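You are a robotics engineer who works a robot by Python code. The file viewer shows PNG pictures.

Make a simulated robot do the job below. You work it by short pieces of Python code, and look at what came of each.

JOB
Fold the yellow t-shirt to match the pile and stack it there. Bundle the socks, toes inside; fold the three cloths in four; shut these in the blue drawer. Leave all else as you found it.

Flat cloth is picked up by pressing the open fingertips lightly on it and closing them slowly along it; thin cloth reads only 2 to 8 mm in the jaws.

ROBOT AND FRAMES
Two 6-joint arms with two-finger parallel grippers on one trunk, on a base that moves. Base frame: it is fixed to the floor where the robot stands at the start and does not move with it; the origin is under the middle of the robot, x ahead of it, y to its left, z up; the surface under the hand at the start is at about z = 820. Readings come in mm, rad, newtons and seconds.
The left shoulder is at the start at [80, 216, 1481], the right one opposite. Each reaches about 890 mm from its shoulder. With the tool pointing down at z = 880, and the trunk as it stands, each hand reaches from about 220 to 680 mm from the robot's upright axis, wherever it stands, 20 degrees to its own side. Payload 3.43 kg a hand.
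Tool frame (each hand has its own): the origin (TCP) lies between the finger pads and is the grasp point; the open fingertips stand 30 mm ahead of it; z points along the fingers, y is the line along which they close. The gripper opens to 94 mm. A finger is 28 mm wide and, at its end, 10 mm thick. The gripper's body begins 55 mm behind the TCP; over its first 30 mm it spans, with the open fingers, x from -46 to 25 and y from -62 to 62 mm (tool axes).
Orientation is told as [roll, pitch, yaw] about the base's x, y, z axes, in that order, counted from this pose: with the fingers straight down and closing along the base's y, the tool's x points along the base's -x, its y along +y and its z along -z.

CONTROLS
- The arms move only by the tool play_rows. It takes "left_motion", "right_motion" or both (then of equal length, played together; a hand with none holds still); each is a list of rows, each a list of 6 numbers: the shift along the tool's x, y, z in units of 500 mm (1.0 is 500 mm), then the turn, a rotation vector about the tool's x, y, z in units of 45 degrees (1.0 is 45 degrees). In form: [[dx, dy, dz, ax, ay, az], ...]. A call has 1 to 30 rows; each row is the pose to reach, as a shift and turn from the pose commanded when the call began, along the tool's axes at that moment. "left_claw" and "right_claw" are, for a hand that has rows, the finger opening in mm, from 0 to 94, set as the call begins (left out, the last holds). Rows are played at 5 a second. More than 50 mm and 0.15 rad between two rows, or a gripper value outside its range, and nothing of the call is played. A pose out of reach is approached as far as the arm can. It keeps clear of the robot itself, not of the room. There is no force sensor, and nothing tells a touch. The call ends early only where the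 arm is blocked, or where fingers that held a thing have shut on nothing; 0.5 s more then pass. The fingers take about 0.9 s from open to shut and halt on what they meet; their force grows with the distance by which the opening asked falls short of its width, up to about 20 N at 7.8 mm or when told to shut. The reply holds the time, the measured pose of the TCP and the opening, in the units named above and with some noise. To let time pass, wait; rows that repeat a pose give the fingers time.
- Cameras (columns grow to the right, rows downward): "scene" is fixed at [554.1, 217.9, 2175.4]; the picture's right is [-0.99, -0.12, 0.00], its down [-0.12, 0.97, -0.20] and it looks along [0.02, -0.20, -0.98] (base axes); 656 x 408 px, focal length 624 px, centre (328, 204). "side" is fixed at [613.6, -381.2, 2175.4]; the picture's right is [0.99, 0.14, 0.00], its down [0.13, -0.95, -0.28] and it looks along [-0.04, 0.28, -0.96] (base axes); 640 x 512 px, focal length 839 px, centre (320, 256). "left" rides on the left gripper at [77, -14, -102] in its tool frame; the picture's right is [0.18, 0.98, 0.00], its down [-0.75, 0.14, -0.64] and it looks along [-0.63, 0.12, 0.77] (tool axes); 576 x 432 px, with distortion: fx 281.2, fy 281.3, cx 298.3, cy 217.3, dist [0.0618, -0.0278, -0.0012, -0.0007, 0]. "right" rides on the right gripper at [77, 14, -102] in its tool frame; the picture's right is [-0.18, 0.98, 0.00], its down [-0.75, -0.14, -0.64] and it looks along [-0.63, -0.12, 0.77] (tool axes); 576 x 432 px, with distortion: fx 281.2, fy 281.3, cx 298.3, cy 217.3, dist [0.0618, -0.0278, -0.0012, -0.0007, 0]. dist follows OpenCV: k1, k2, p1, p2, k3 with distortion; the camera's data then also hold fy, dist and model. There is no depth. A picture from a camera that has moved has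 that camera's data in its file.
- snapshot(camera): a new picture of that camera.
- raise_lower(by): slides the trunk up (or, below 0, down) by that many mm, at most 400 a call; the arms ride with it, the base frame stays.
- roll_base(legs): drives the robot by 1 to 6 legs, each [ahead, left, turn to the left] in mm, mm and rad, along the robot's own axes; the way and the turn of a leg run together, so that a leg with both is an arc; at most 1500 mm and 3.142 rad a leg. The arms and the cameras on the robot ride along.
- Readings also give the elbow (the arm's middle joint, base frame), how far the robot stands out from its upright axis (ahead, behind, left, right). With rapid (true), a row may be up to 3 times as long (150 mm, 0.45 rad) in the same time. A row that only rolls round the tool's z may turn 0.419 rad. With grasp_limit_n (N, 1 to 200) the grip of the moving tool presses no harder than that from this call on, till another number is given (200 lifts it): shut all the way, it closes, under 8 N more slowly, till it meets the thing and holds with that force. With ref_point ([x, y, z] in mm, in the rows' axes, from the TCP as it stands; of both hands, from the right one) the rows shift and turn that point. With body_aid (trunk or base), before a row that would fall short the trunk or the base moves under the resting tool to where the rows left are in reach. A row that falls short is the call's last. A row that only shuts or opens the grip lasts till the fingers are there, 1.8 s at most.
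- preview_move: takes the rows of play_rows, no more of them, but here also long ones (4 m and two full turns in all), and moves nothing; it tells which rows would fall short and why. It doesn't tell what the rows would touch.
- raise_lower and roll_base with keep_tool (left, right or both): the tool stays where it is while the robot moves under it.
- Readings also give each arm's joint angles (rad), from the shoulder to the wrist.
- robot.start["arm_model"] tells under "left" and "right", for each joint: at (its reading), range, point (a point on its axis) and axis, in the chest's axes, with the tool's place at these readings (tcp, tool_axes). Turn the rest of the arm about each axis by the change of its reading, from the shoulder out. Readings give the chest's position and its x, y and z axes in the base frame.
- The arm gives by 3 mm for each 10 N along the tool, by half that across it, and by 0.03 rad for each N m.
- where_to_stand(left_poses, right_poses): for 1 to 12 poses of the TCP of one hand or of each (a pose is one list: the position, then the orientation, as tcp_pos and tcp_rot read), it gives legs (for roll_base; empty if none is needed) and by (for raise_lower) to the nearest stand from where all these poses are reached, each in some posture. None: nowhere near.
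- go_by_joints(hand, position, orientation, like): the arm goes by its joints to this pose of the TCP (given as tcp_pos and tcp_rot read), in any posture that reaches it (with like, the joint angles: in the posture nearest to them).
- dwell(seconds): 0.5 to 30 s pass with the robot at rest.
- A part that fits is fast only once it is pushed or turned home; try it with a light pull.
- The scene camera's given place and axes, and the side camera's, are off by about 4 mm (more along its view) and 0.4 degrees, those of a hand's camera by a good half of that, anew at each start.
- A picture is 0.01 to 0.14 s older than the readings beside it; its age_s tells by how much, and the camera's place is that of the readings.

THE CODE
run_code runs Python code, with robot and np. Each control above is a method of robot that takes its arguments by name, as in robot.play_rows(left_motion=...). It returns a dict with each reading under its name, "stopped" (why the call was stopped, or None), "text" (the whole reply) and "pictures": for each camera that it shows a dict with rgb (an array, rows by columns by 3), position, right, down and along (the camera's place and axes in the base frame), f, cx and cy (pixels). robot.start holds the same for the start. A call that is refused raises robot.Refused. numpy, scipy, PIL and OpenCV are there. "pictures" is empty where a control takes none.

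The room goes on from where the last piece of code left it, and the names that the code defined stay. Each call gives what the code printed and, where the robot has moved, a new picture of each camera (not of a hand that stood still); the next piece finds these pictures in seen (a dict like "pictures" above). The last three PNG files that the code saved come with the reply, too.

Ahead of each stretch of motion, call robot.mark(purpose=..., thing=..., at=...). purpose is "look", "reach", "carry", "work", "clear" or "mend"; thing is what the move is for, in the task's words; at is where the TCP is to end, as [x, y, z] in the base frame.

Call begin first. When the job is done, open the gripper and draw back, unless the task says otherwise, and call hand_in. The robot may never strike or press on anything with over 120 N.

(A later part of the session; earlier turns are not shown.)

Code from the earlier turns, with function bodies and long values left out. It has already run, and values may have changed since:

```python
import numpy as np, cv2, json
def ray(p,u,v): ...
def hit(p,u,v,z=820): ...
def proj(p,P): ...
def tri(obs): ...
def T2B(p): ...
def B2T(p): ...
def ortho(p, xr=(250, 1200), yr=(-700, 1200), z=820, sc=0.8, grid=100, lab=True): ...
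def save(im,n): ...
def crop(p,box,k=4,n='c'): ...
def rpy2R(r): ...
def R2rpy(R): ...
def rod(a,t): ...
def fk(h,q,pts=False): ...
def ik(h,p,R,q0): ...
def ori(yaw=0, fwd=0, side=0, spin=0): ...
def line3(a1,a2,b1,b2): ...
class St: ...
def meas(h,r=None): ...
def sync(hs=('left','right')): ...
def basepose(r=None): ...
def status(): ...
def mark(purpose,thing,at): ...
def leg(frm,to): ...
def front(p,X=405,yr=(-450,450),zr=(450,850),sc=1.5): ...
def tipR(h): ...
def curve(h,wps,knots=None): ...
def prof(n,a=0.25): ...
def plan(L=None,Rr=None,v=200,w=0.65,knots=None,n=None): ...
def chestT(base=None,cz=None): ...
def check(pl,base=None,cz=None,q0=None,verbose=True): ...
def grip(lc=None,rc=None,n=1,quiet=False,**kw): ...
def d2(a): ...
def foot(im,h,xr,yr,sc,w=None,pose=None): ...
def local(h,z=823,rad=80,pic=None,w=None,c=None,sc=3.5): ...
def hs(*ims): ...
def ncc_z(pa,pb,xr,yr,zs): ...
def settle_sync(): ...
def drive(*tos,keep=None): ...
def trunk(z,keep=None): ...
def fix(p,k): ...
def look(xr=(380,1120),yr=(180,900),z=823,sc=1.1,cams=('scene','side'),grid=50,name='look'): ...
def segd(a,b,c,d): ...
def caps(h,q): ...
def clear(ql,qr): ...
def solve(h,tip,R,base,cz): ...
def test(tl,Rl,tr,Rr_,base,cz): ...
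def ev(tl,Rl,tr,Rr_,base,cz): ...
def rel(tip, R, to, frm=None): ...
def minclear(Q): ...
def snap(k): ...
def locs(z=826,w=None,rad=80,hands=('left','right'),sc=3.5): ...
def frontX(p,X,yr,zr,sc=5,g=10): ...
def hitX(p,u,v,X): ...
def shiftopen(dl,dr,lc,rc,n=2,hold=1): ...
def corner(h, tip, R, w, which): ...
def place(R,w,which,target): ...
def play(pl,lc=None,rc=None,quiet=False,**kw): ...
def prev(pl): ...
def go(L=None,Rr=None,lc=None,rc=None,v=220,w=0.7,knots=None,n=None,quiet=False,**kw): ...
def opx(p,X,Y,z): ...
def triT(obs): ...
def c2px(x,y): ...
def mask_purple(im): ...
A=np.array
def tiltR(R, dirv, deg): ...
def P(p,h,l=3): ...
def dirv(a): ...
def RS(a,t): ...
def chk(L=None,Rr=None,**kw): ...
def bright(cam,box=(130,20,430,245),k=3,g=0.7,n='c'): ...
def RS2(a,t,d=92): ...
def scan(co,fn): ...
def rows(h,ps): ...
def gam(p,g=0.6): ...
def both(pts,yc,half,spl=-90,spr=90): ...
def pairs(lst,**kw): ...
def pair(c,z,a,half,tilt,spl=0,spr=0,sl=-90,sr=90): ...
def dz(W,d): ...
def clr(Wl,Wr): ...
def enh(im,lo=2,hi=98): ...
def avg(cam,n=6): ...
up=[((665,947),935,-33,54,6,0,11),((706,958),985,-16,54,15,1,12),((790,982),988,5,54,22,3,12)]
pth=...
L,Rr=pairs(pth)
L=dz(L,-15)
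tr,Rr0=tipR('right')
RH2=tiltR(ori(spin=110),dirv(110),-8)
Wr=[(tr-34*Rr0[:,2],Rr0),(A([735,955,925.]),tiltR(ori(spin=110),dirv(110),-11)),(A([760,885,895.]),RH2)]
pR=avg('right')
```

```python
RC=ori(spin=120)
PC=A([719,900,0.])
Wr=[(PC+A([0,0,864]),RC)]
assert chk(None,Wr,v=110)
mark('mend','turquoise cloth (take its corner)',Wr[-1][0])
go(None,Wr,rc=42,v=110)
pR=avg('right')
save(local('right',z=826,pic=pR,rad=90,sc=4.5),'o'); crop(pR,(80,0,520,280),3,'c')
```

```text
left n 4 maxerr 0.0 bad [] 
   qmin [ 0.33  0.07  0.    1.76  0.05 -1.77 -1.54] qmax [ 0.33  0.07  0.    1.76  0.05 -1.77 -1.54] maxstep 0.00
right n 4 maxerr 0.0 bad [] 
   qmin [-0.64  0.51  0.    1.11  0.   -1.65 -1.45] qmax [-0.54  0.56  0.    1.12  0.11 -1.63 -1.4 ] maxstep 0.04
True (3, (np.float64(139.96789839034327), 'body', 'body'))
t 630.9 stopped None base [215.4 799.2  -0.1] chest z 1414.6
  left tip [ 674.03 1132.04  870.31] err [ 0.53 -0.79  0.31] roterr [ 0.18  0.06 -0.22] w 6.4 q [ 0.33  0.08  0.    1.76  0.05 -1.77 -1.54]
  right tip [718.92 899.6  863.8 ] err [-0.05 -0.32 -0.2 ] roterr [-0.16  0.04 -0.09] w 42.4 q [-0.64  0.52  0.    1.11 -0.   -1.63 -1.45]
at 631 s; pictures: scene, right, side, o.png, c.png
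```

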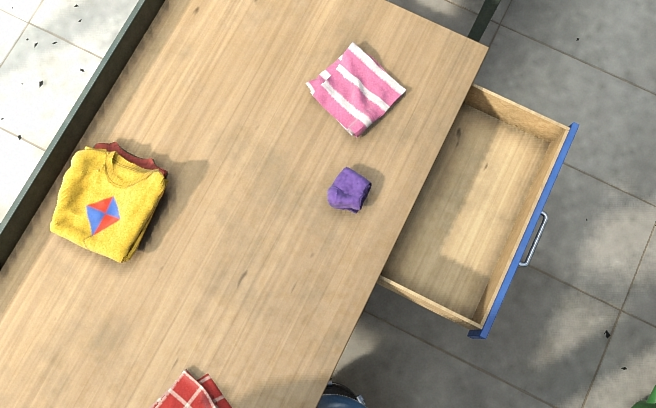

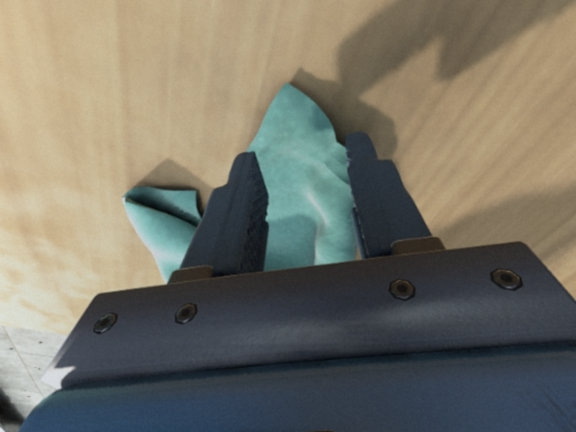

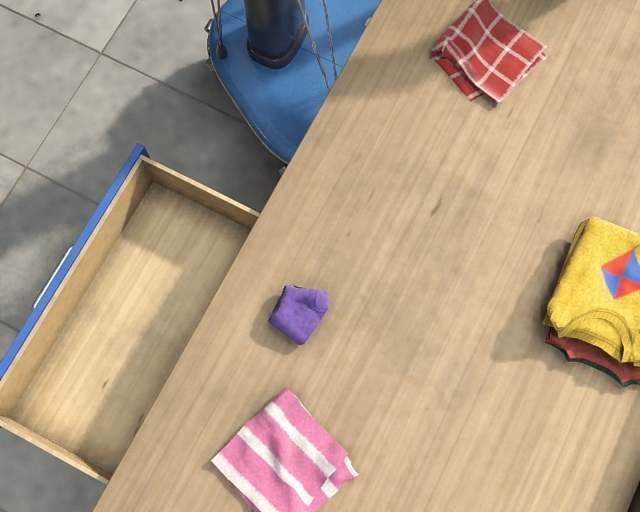

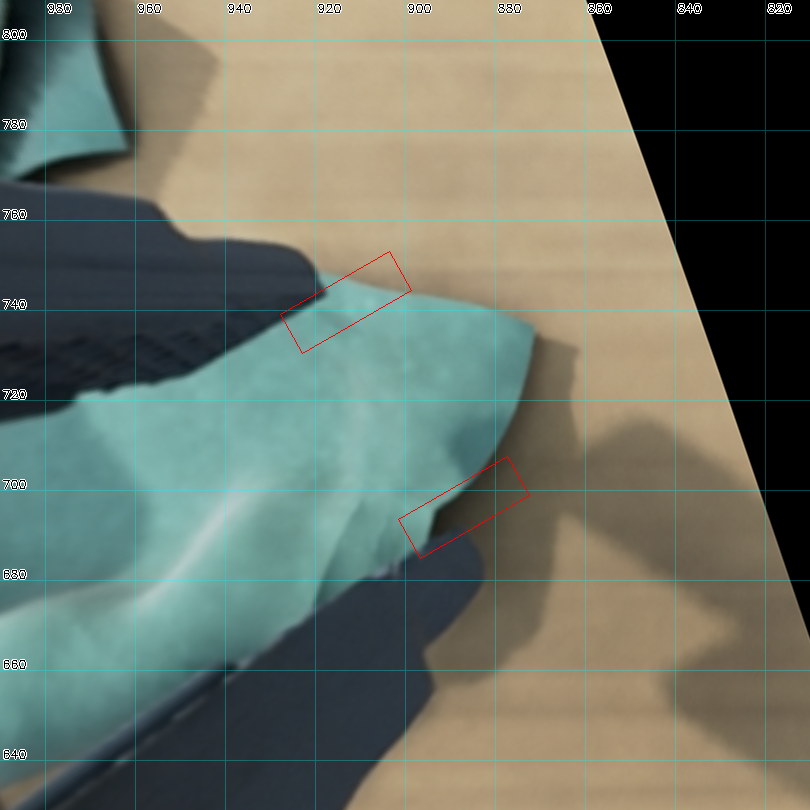

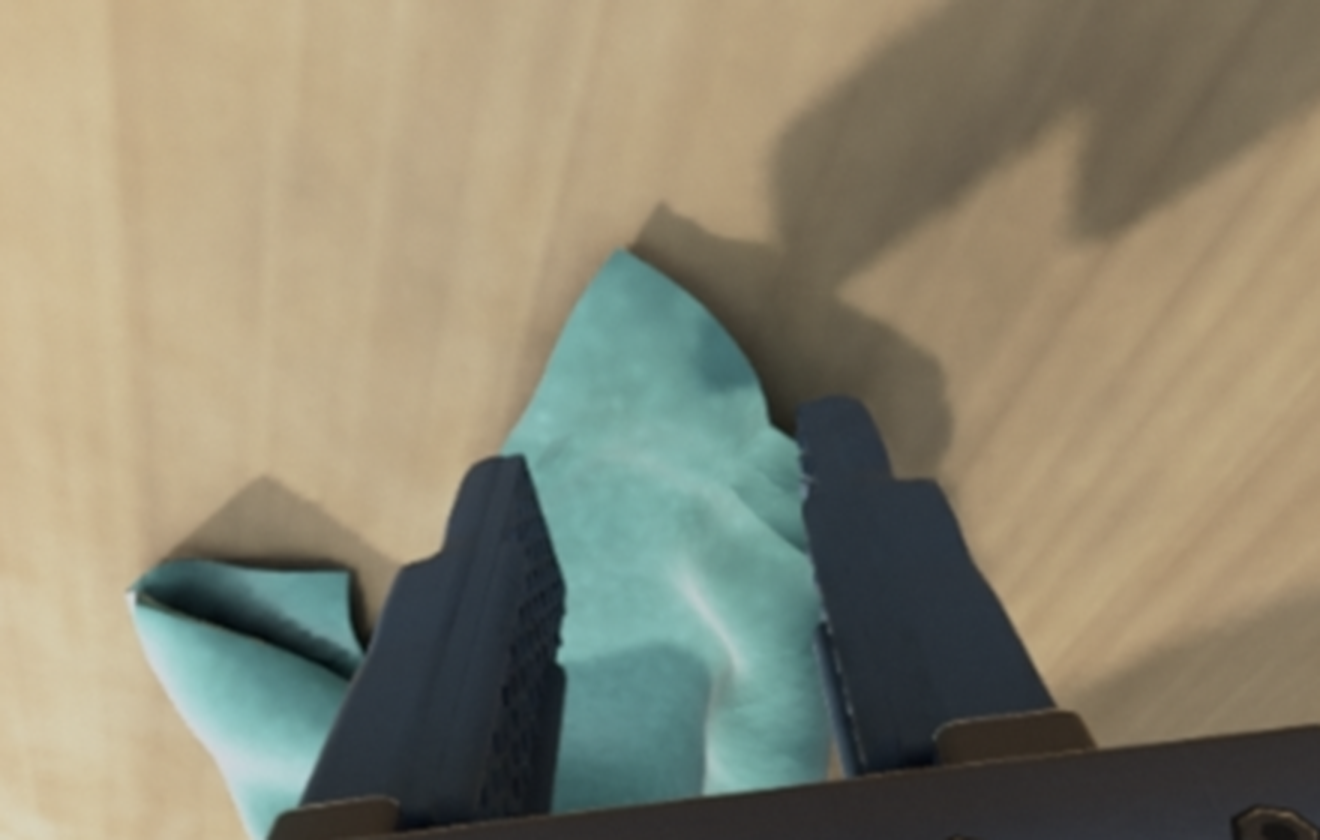

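```python
import inspect, linecache
status()
pl_=snap('left'); pr_=snap('right')
save(hs(pl_['rgb'],pr_['rgb']),'raw')
locs(z=828,w=42,rad=90,hands=('right',),sc=4)
save(hs(ortho(pl_,(540,900),(820,1220),826,1.6,50),ortho(pr_,(540,900),(820,1220),826,1.6,50)),'o')
```

```text
t 630.9 stopped None base [215.4 799.2  -0.1] chest z 1414.6
  left tip [ 674.03 1132.04  870.31] err [ 0.53 -0.79  0.31] roterr [ 0.18  0.06 -0.22] w 6.4 q [ 0.33  0.08  0.    1.76  0.05 -1.77 -1.54]
  right tip [718.92 899.6  863.8 ] err [-0.05 -0.32 -0.2 ] roterr [-0.16  0.04 -0.09] w 42.4 q [-0.64  0.52  0.    1.11 -0.   -1.63 -1.45]
at 631 s; pictures: raw.png, loc.png, o.png
```

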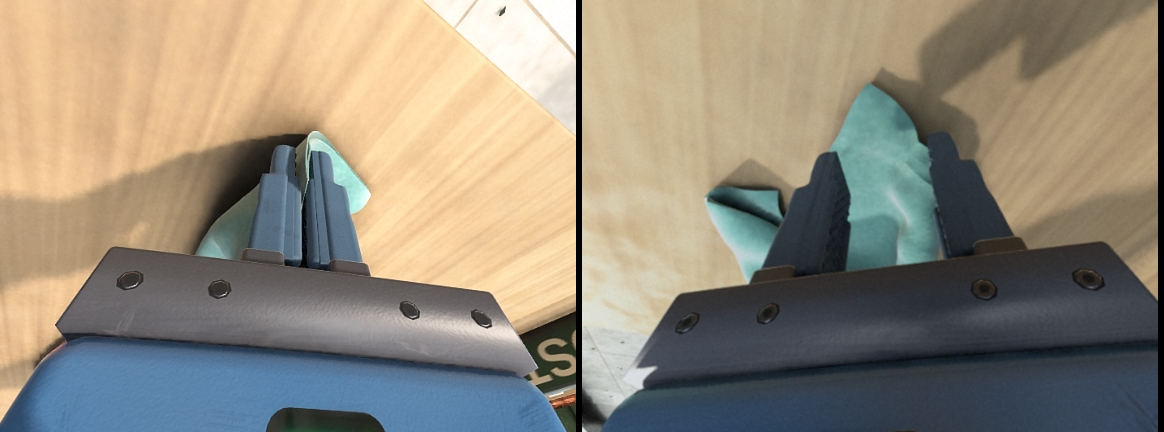

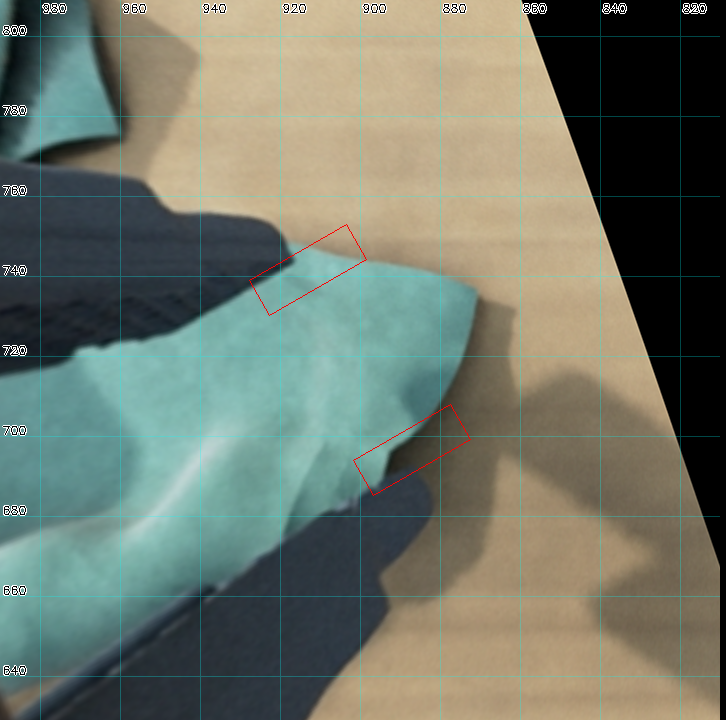

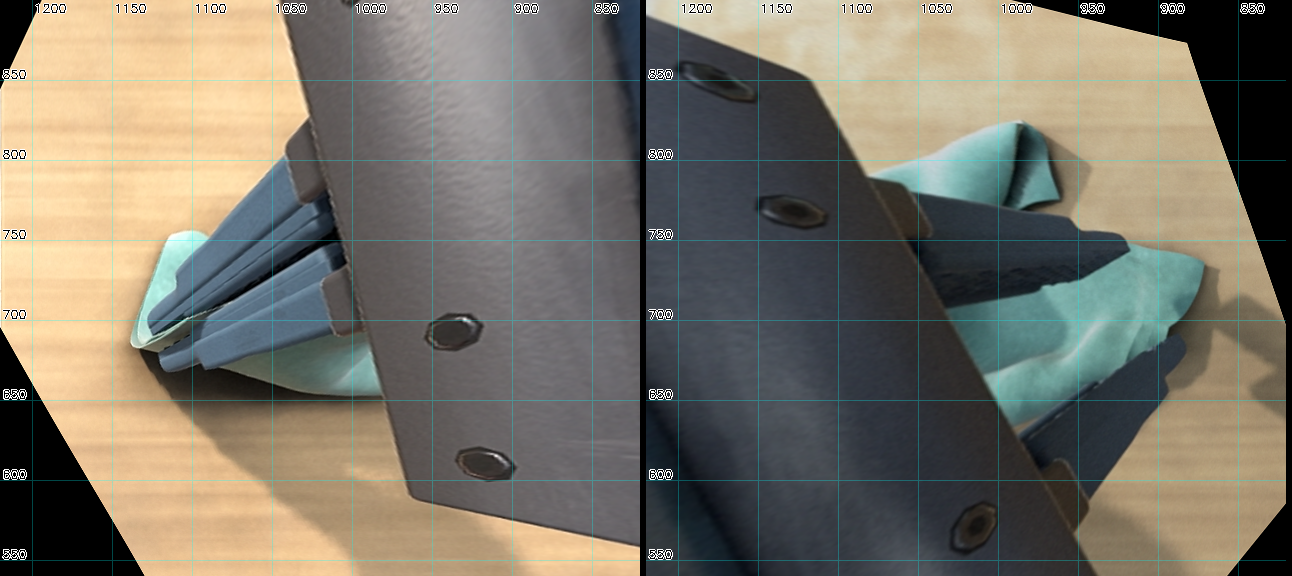

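```python
PC=(715.5,906.5)
mark('reach','turquoise cloth',[PC[0],PC[1],850])
go(None,[(A([PC[0],PC[1],840.]),RC),(A([PC[0],PC[1],820.3]),RC)],rc=40,v=110,quiet=True)
mark('work','turquoise cloth',[PC[0],PC[1],850])
grip(None,0,grasp_limit_n=7.6)
bright('right',(150,20,450,260),3,0.8,'c')
```

```text
t 634.5 stopped None base [215.4 799.2  -0.1] chest z 1414.5
  left tip [ 673.81 1132.07  870.41] err [ 0.31 -0.76  0.41] roterr [ 0.18  0.06 -0.22] w 6.4 q [ 0.33  0.08  0.    1.76  0.05 -1.77 -1.54]
  right tip [715.67 906.4  821.5 ] err [ 0.09 -0.26  1.2 ] roterr [ 0.29 -0.16 -0.2 ] w 2.0 q [-0.65  0.54  0.    0.94  0.   -1.48 -1.44]
at 635 s; pictures: scene, right, side, c.png
```

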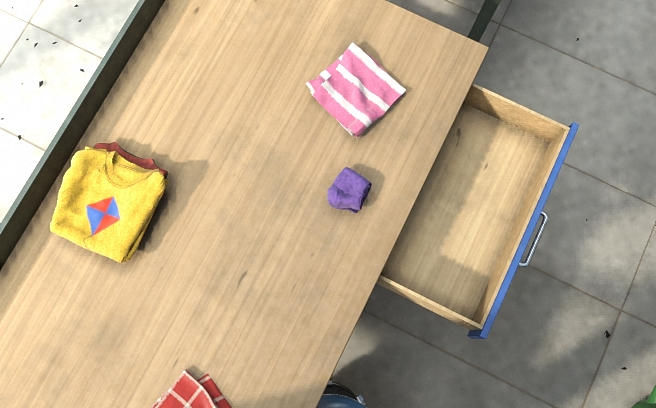

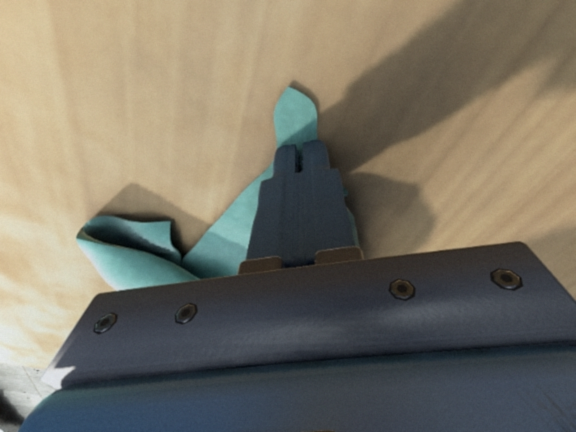

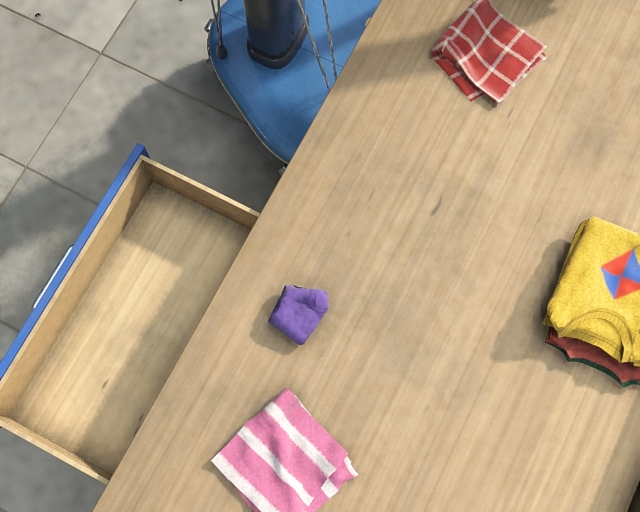

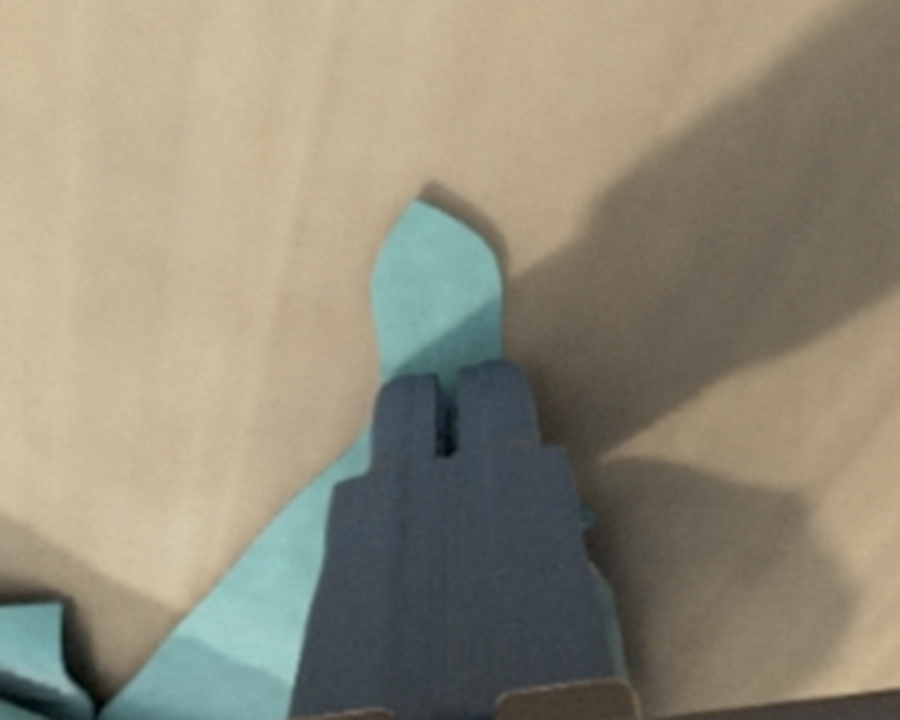

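```python
Ll=[(A([700,1132,930.]),ori(fwd=8,spin=-72)),(A([775,1128,1050.]),ori(fwd=24,spin=-76)),(A([850,1125,1135.]),ori(fwd=35,spin=-78))]
Rr=[(A([722,893,915.]),ori(fwd=8,spin=108)),(A([780,873,1045.]),ori(fwd=24,spin=94)),(A([850,865,1135.]),ori(fwd=35,spin=85))]
chk(Ll,Rr,v=220)
print(prev(plan(Ll,Rr,220)))
for a,b in zip(Ll,Rr): print(np.linalg.norm(a[0]-b[0]))
print(clr((A([592,1125,838.]),ori(fwd=15,spin=-70)),(A([580,865,836.]),ori(fwd=15,spin=78))))
```

```text
left n 10 maxerr 0.0 bad [] 
   qmin [ 0.26  0.08  0.    1.79  0.05 -1.91 -1.55] qmax [ 0.33  0.48  0.    2.01  0.15 -1.79 -1.53] maxstep 0.06
right n 10 maxerr 0.0 bad [] 
   qmin [-0.67  0.42  0.    1.04 -0.33 -1.82 -1.4 ] qmax [-0.59  0.63  0.    1.7  -0.01 -1.53 -1.05] maxstep 0.18
True (0, (np.float64(138.74111250764608), 'body', 'body'))
True
240.4786892845185
255.09802037648194
260.0
(array([ 0.44, -0.27,  0.  ,  1.98,  0.11, -1.48, -1.66]), array([-0.9 ,  0.01,  0.  ,  1.71, -0.2 , -1.55, -0.48]), np.float64(0.0), (0, (np.float64(136.46256812150503), 'fore', 'wrist')))
at 635 s; pictures: scene, side
```

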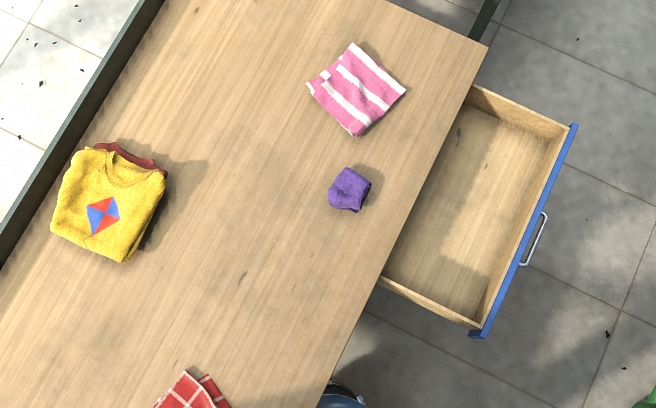

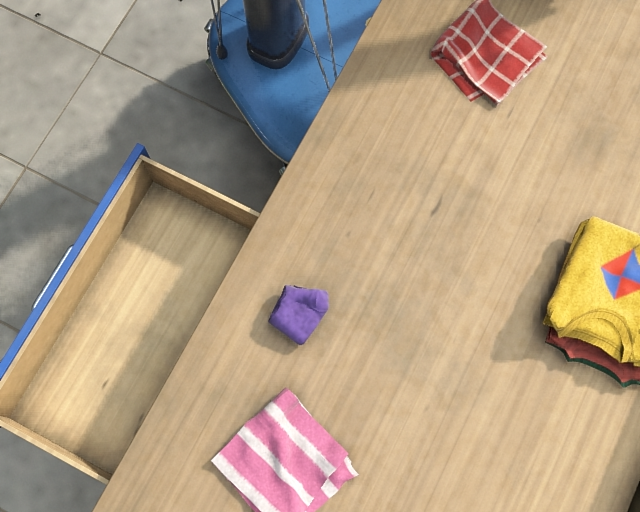

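```python
mark('mend','turquoise cloth',[850,995,1160])
go(Ll,Rr,lc=0,rc=0,v=220,grasp_limit_n=200)
pl_=snap('left'); pr_=snap('right')
save(hs(pl_['rgb'],pr_['rgb']),'raw')
```

```text
t 637.0 stopped None base [215.4 799.2  -0.1] chest z 1414.5
  left tip [ 850.18 1124.7  1135.99] err [ 0.09 -0.31  0.93] roterr [ 0.01 -0.2   0.04] w 6.4 q [ 0.26  0.48  0.    1.96  0.15 -1.83 -1.53]
  right tip [ 850.6   864.06 1134.58] err [ 0.67 -0.97 -0.37] roterr [ 0.13  0.17 -0.07] w 2.0 q [-0.58  0.64  0.    1.66 -0.32 -1.76 -1.05]
at 638 s; pictures: scene, right, left, side, raw.png
```

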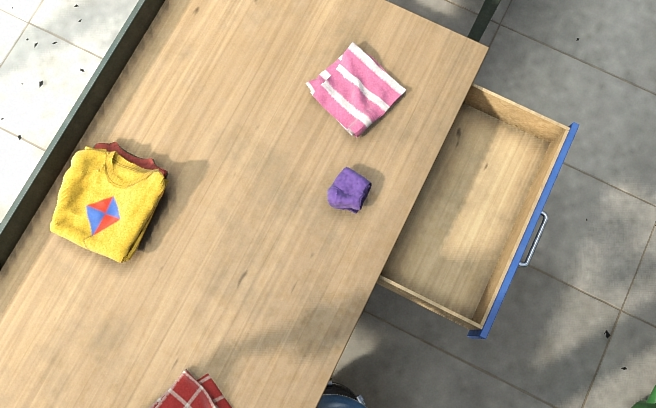

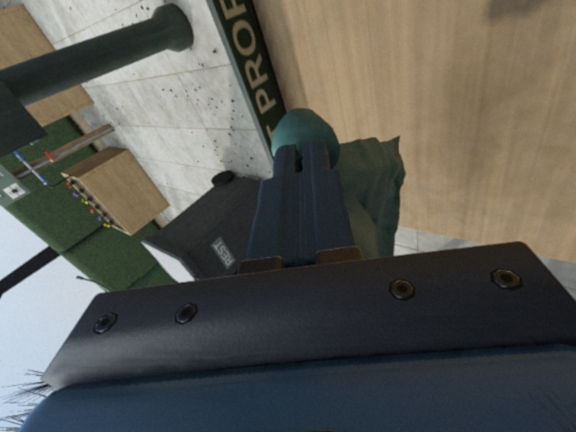

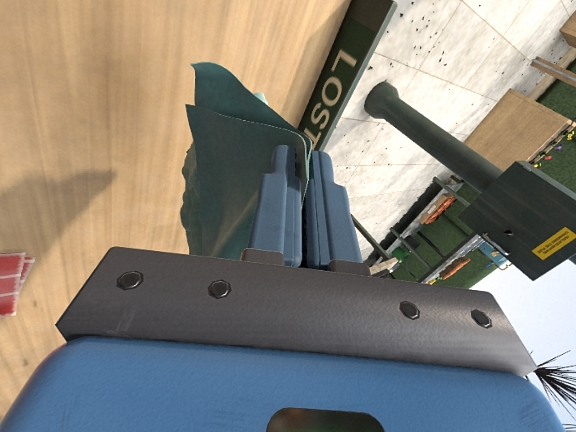

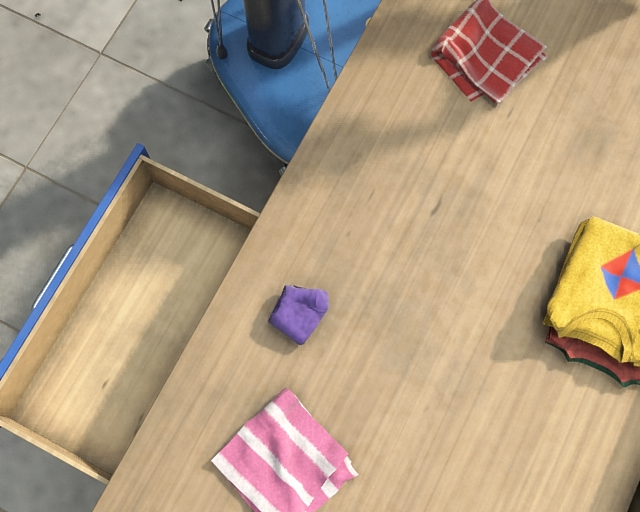

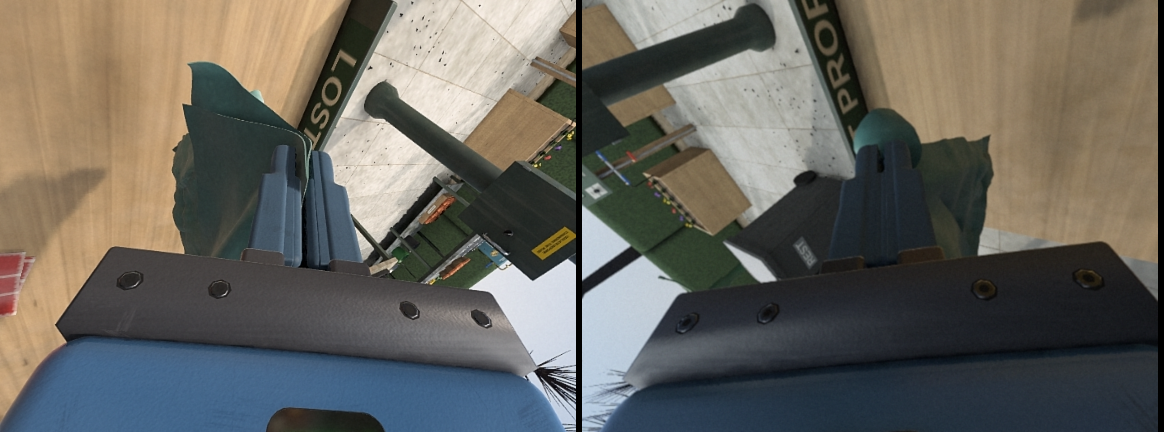

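```python
bright('left',(130,30,370,280),4,0.6,'cl')
bright('right',(230,70,450,280),4,0.55,'cr')
print(B2T(pl_['position']),B2T(pr_['position']))
```

```text
[ 748.73 1195.24 1226.6 ] [ 757.25  790.3  1230.2 ]
at 639 s; pictures: cl.png, cr.png
```

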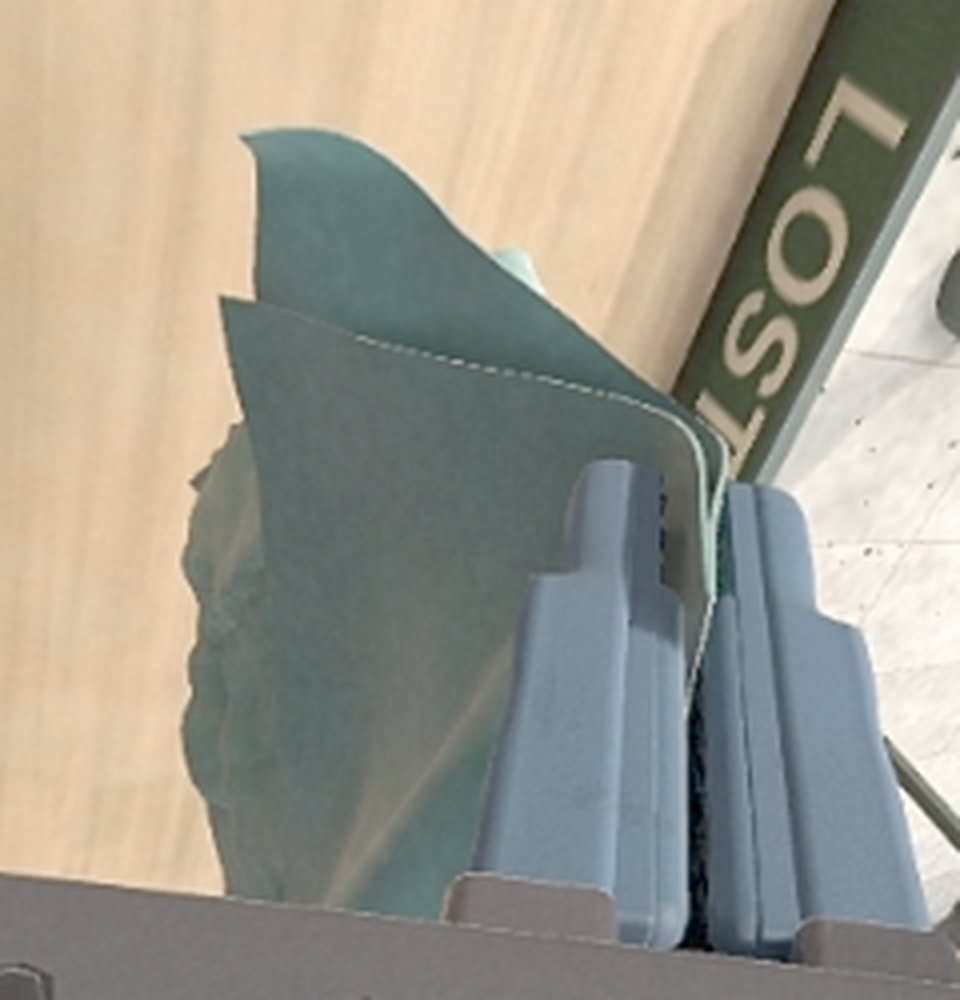

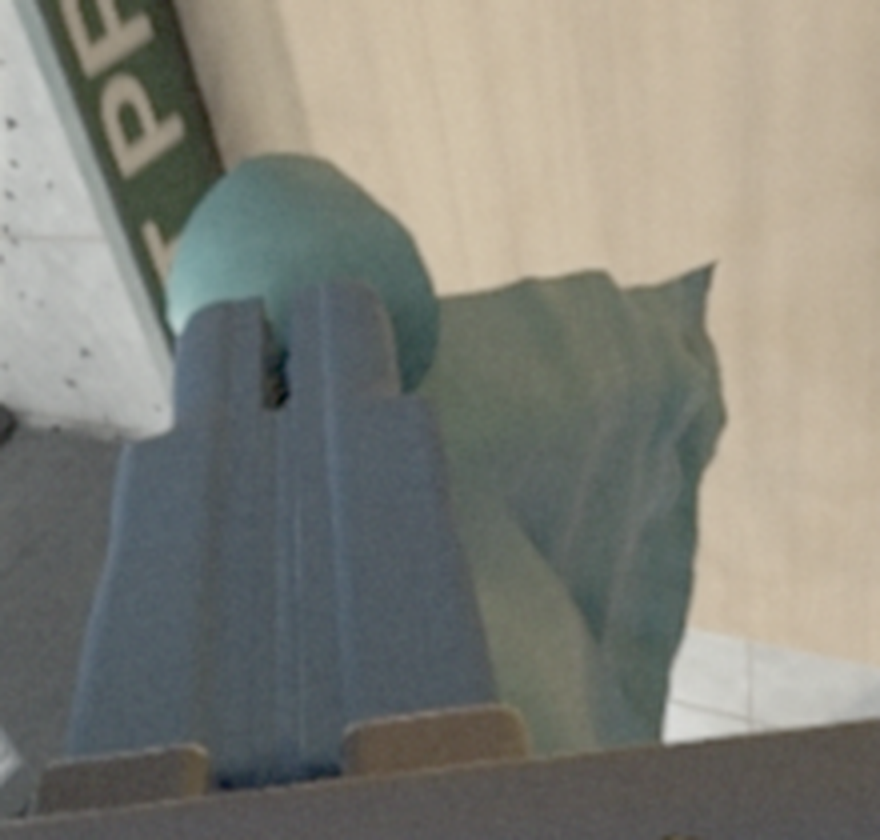

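```python
pl_=snap('left'); pr_=snap('right')
print(triT([(pl_,130+192/4,30+484/4),(pr_,230+715/4,70+262/4)]))
for nm,(u,v) in dict(c1=(130+241/4,30+135/4),c2=(130+221/4,30+297/4)).items():
    o,d=ray(pl_,u,v); o=B2T(o); d=B2T(d); d=d/np.linalg.norm(d)
    print(nm,[np.round(o+d*s) for s in (220,260,300)], [round(np.linalg.norm(o+d*s-tipR('left')[0])) for s in (220,260,300)])
```

```text
(array([878.67, 974.66, 899.65]), array([4., 4.]))
c1 [array([ 828., 1129., 1032.]), array([ 843., 1117.,  997.]), array([ 857., 1105.,  961.])] [105, 139, 175]
c2 [array([ 826., 1106., 1040.]), array([ 839., 1090., 1006.]), array([ 853., 1074.,  973.])] [100, 134, 170]
at 639 s; pictures: none, as the robot has not moved
```

```python
Ll=[(A([812,1125,1066.]),ori(fwd=32,spin=-77)),(A([728,1125,960.]),ori(fwd=27,spin=-75)),(A([650,1125,876.]),ori(fwd=21,spin=-72)),(A([592,1125,842.]),ori(fwd=15,spin=-70))]
Rr=[(A([812,865,1064.]),ori(fwd=32,spin=85)),(A([728,865,955.]),ori(fwd=27,spin=83)),(A([648,865,868.]),ori(fwd=21,spin=80)),(A([586,865,832.]),ori(fwd=15,spin=78))]
if chk(Ll,Rr,v=180):
    mark('mend','turquoise cloth',[596,995,866])
    go(Ll,Rr,v=180)
    pl_=snap('left'); pr_=snap('right')
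    save(hs(ortho(pl_,(500,900),(780,1240),824,1.5,50),ortho(pr_,(500,900),(780,1240),824,1.5,50)),'o')
```

```text
left n 14 maxerr 0.0 bad [] 
   qmin [ 0.26 -0.26  0.    1.96  0.11 -1.83 -1.65] qmax [ 0.44  0.46  0.    2.03  0.15 -1.48 -1.54] maxstep 0.07
right n 14 maxerr 0.0 bad [] 
   qmin [-0.89  0.02  0.    1.67 -0.33 -1.75 -1.04] qmax [-0.59  0.61  0.    1.73 -0.2  -1.52 -0.49] maxstep 0.06
True (13, (np.float64(139.1431839381024), 'fore', 'wrist'))
t 641.9 stopped None base [215.4 799.2  -0.1] chest z 1414.5
  left tip [ 591.79 1124.36  842.15] err [-0.31 -0.72  0.12] roterr [ 0.17 -0.2  -0.06] w 6.4 q [ 0.43 -0.27  0.    2.    0.11 -1.49 -1.65]
  right tip [586.09 864.7  831.73] err [ 0.06 -0.27 -0.28] roterr [-0.12 -0.07  0.2 ] w 2.0 q [-0.88  0.02  0.    1.68 -0.2  -1.54 -0.5 ]
at 642 s; pictures: scene, right, left, side, o.png
```

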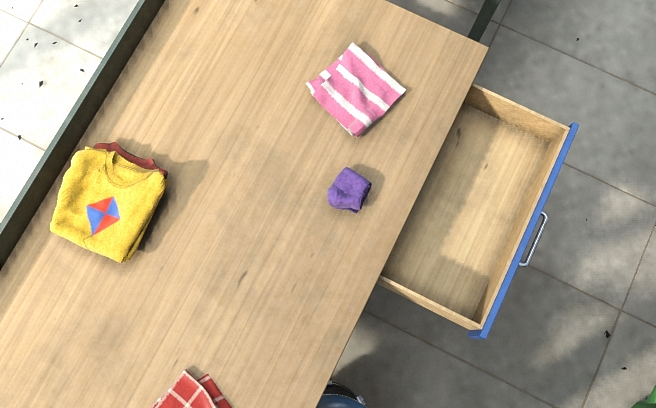

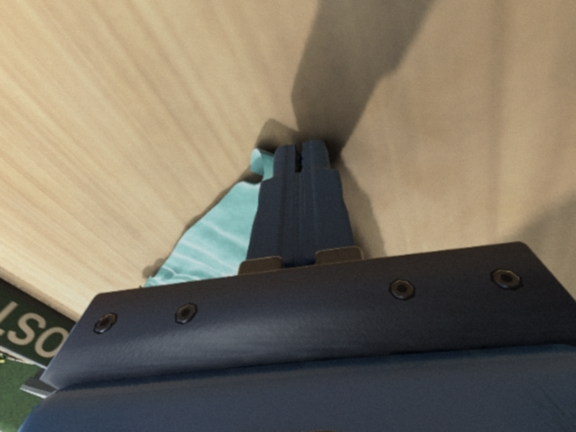

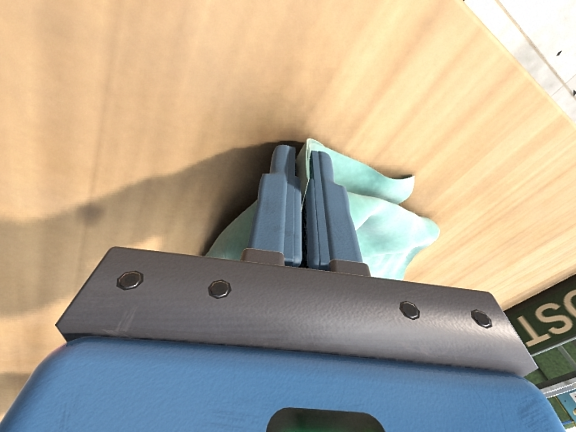

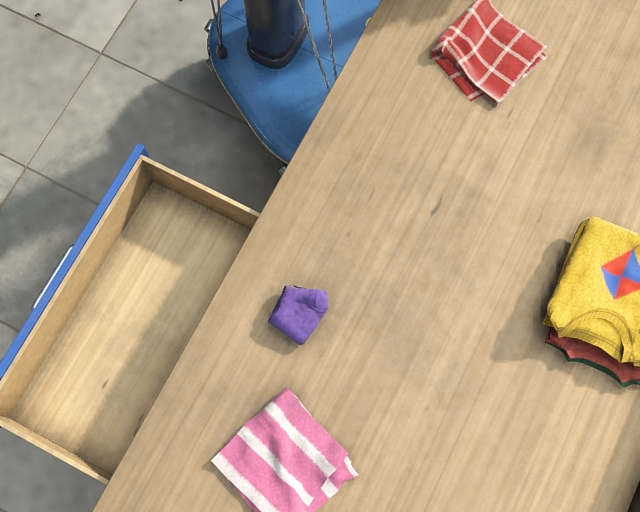

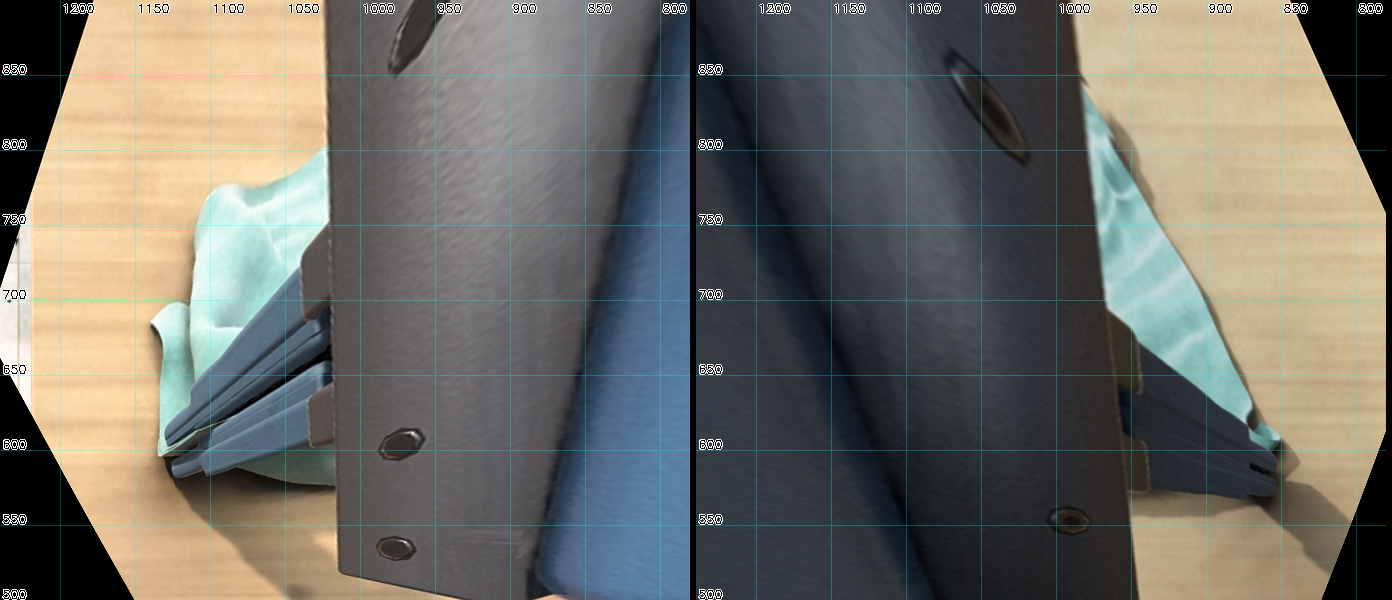

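```python
mark('clear','turquoise cloth',[580,865,880])
grip(None,26,quiet=True)
RE=ori(spin=117)
W=[(A([579,865,862.]),ori(fwd=13,spin=80)),(A([630,895,893.]),ori(fwd=6,spin=100)),(A([700,937,888.]),RE)]
if chk(None,W,v=200):
    mark('reach','turquoise cloth',[700,937,918])
    go(None,W,rc=44,v=200)
    pr_=avg('right',4)
    save(ortho(pr_,(520,900),(780,1100),823,2.4,20),'o')
```

```text
left n 8 maxerr 0.0 bad [] 
   qmin [ 0.44 -0.26  0.    1.99  0.11 -1.49 -1.65] qmax [ 0.44 -0.26  0.    1.99  0.11 -1.49 -1.65] maxstep 0.00
right n 8 maxerr 0.0 bad [] 
   qmin [-0.89  0.02  0.    1.15 -0.19 -1.78 -1.32] qmax [-0.72  0.54  0.    1.79  0.   -1.6  -0.51] maxstep 0.18
True (7, (np.float64(135.0391620295371), 'body', 'body'))
t 644.5 stopped None base [215.5 799.2  -0.1] chest z 1414.5
  left tip [ 592.49 1124.49  842.25] err [ 0.38 -0.58  0.22] roterr [ 0.17 -0.2  -0.06] w 6.4 q [ 0.43 -0.26  0.    2.    0.11 -1.49 -1.65]
  right tip [700.37 936.51 887.2 ] err [ 0.43 -0.47 -0.8 ] roterr [-0.05  0.1  -0.18] w 44.0 q [-0.71  0.54  0.    1.14  0.   -1.69 -1.33]
at 645 s; pictures: scene, right, side, o.png
```

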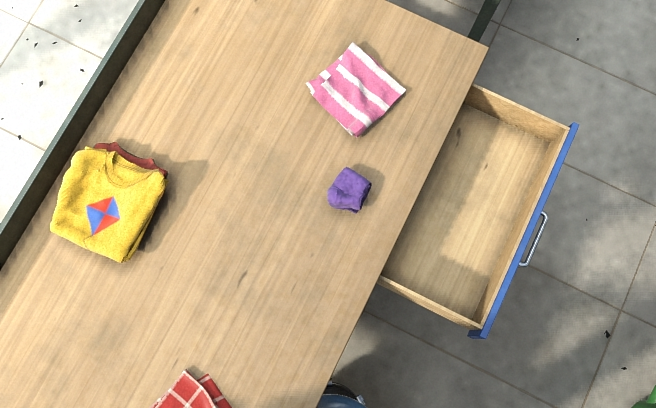

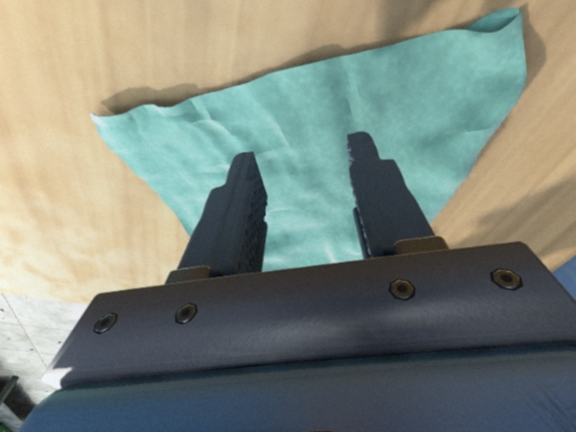

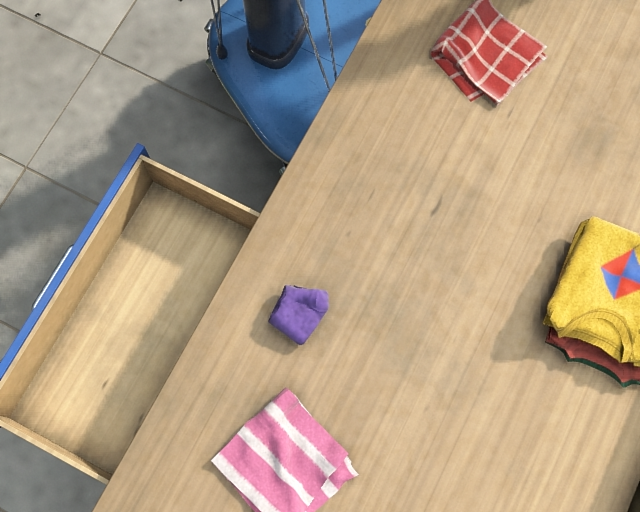

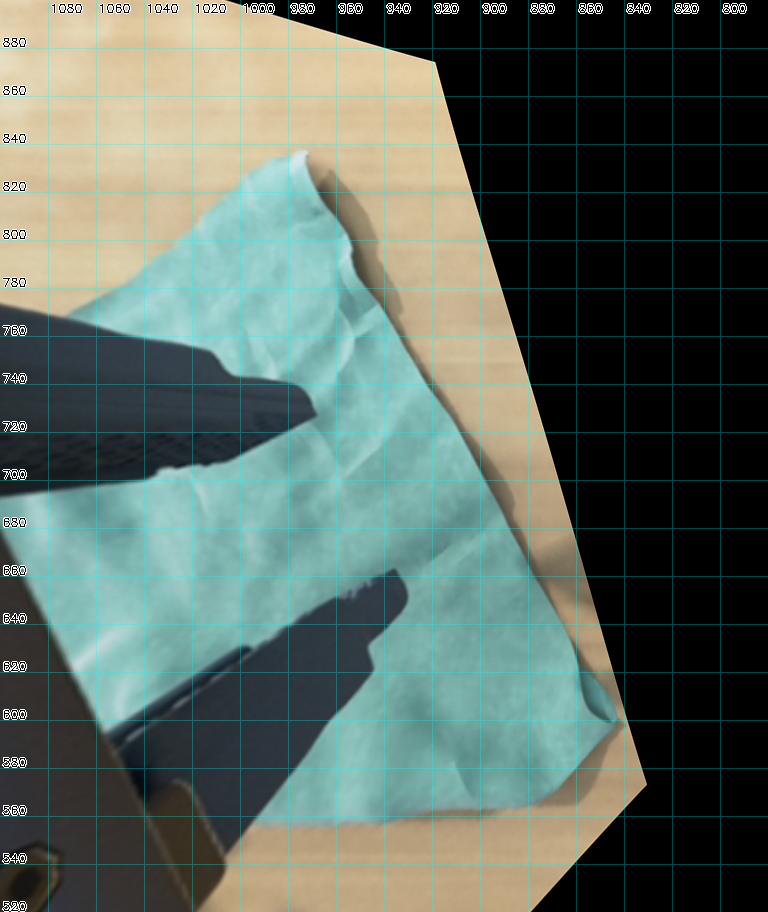

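```python
pr_=avg('right',8)
crop(pr_,(430,0,560,110),7,'c1')
crop(pr_,(70,70,220,170),6,'c2')
save(ortho(pr_,(540,680),(820,940),826,6,10),'o')
```

```text
at 645 s; pictures: c1.png, c2.png, o.png
```

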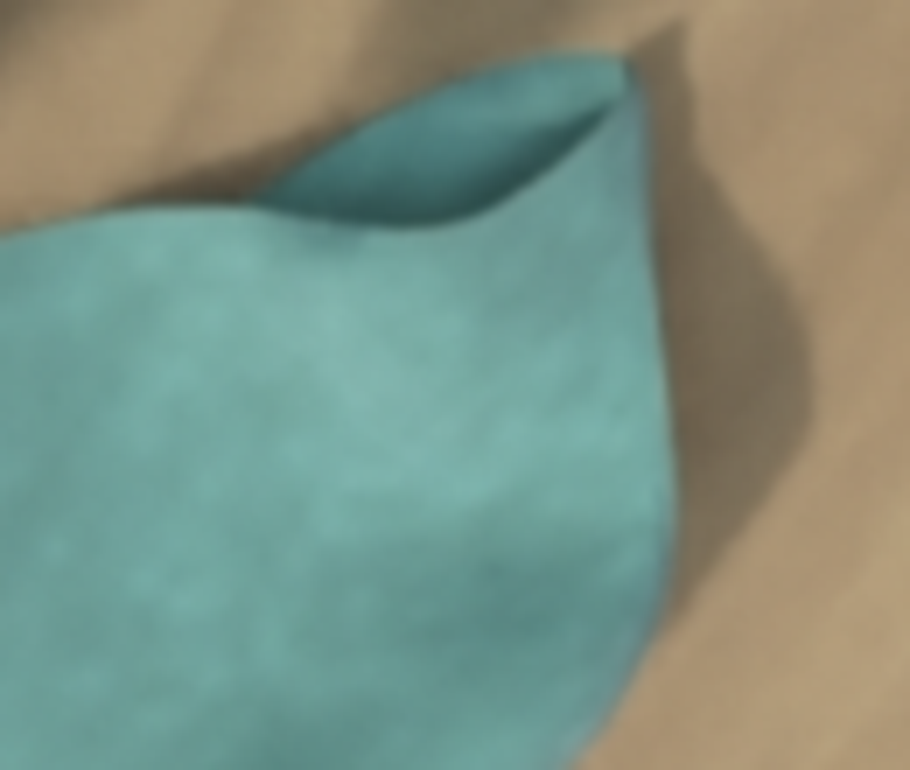

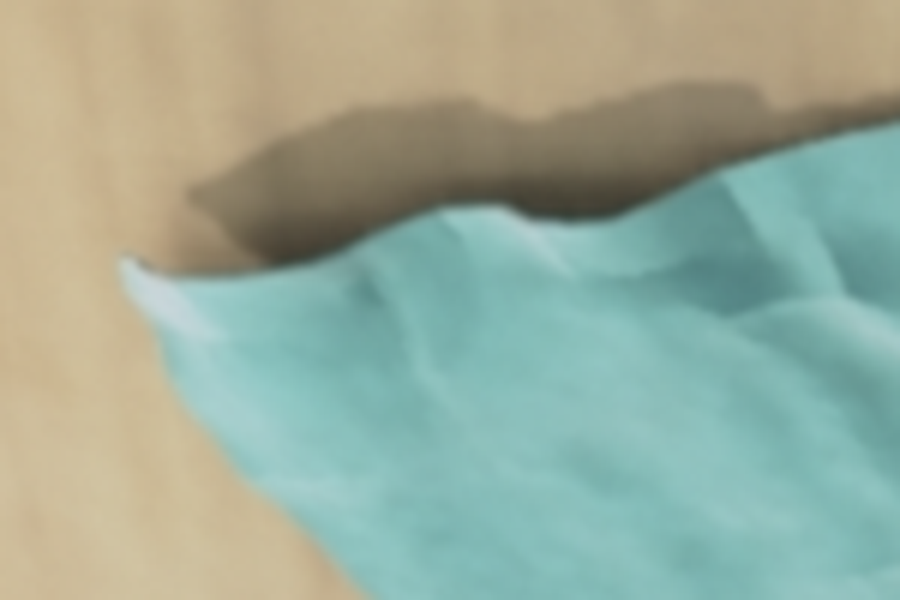

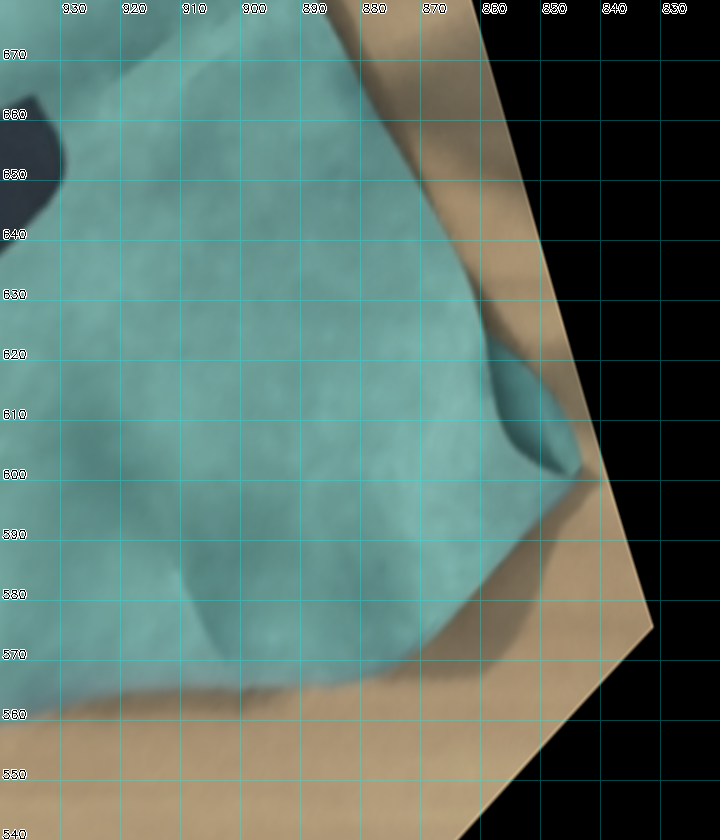

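```python
PE=(690.5,914.5); RE=ori(spin=118.5)
mark('reach','turquoise cloth',[PE[0],PE[1],850])
go(None,[(A([691.5,917,848.]),RE),(A([PE[0],PE[1],820.1]),RE)],rc=44,v=130,quiet=True)
mark('work','turquoise cloth',[PE[0],PE[1],850])
grip(None,0,grasp_limit_n=7.6)
bright('right',(100,20,500,280),2,0.8,'c')
```

```text
t 648.8 stopped None base [215.4 799.2  -0.1] chest z 1414.5
  left tip [ 592.26 1124.52  842.35] err [ 0.16 -0.56  0.32] roterr [ 0.17 -0.2  -0.06] w 6.4 q [ 0.43 -0.26  0.    2.    0.11 -1.49 -1.65]
  right tip [691.01 914.59 821.4 ] err [0.33 0.13 1.3 ] roterr [-0.07 -0.36 -0.19] w 2.4 q [-0.7   0.48  0.    1.03 -0.01 -1.51 -1.37]
at 649 s; pictures: scene, right, side, c.png
```

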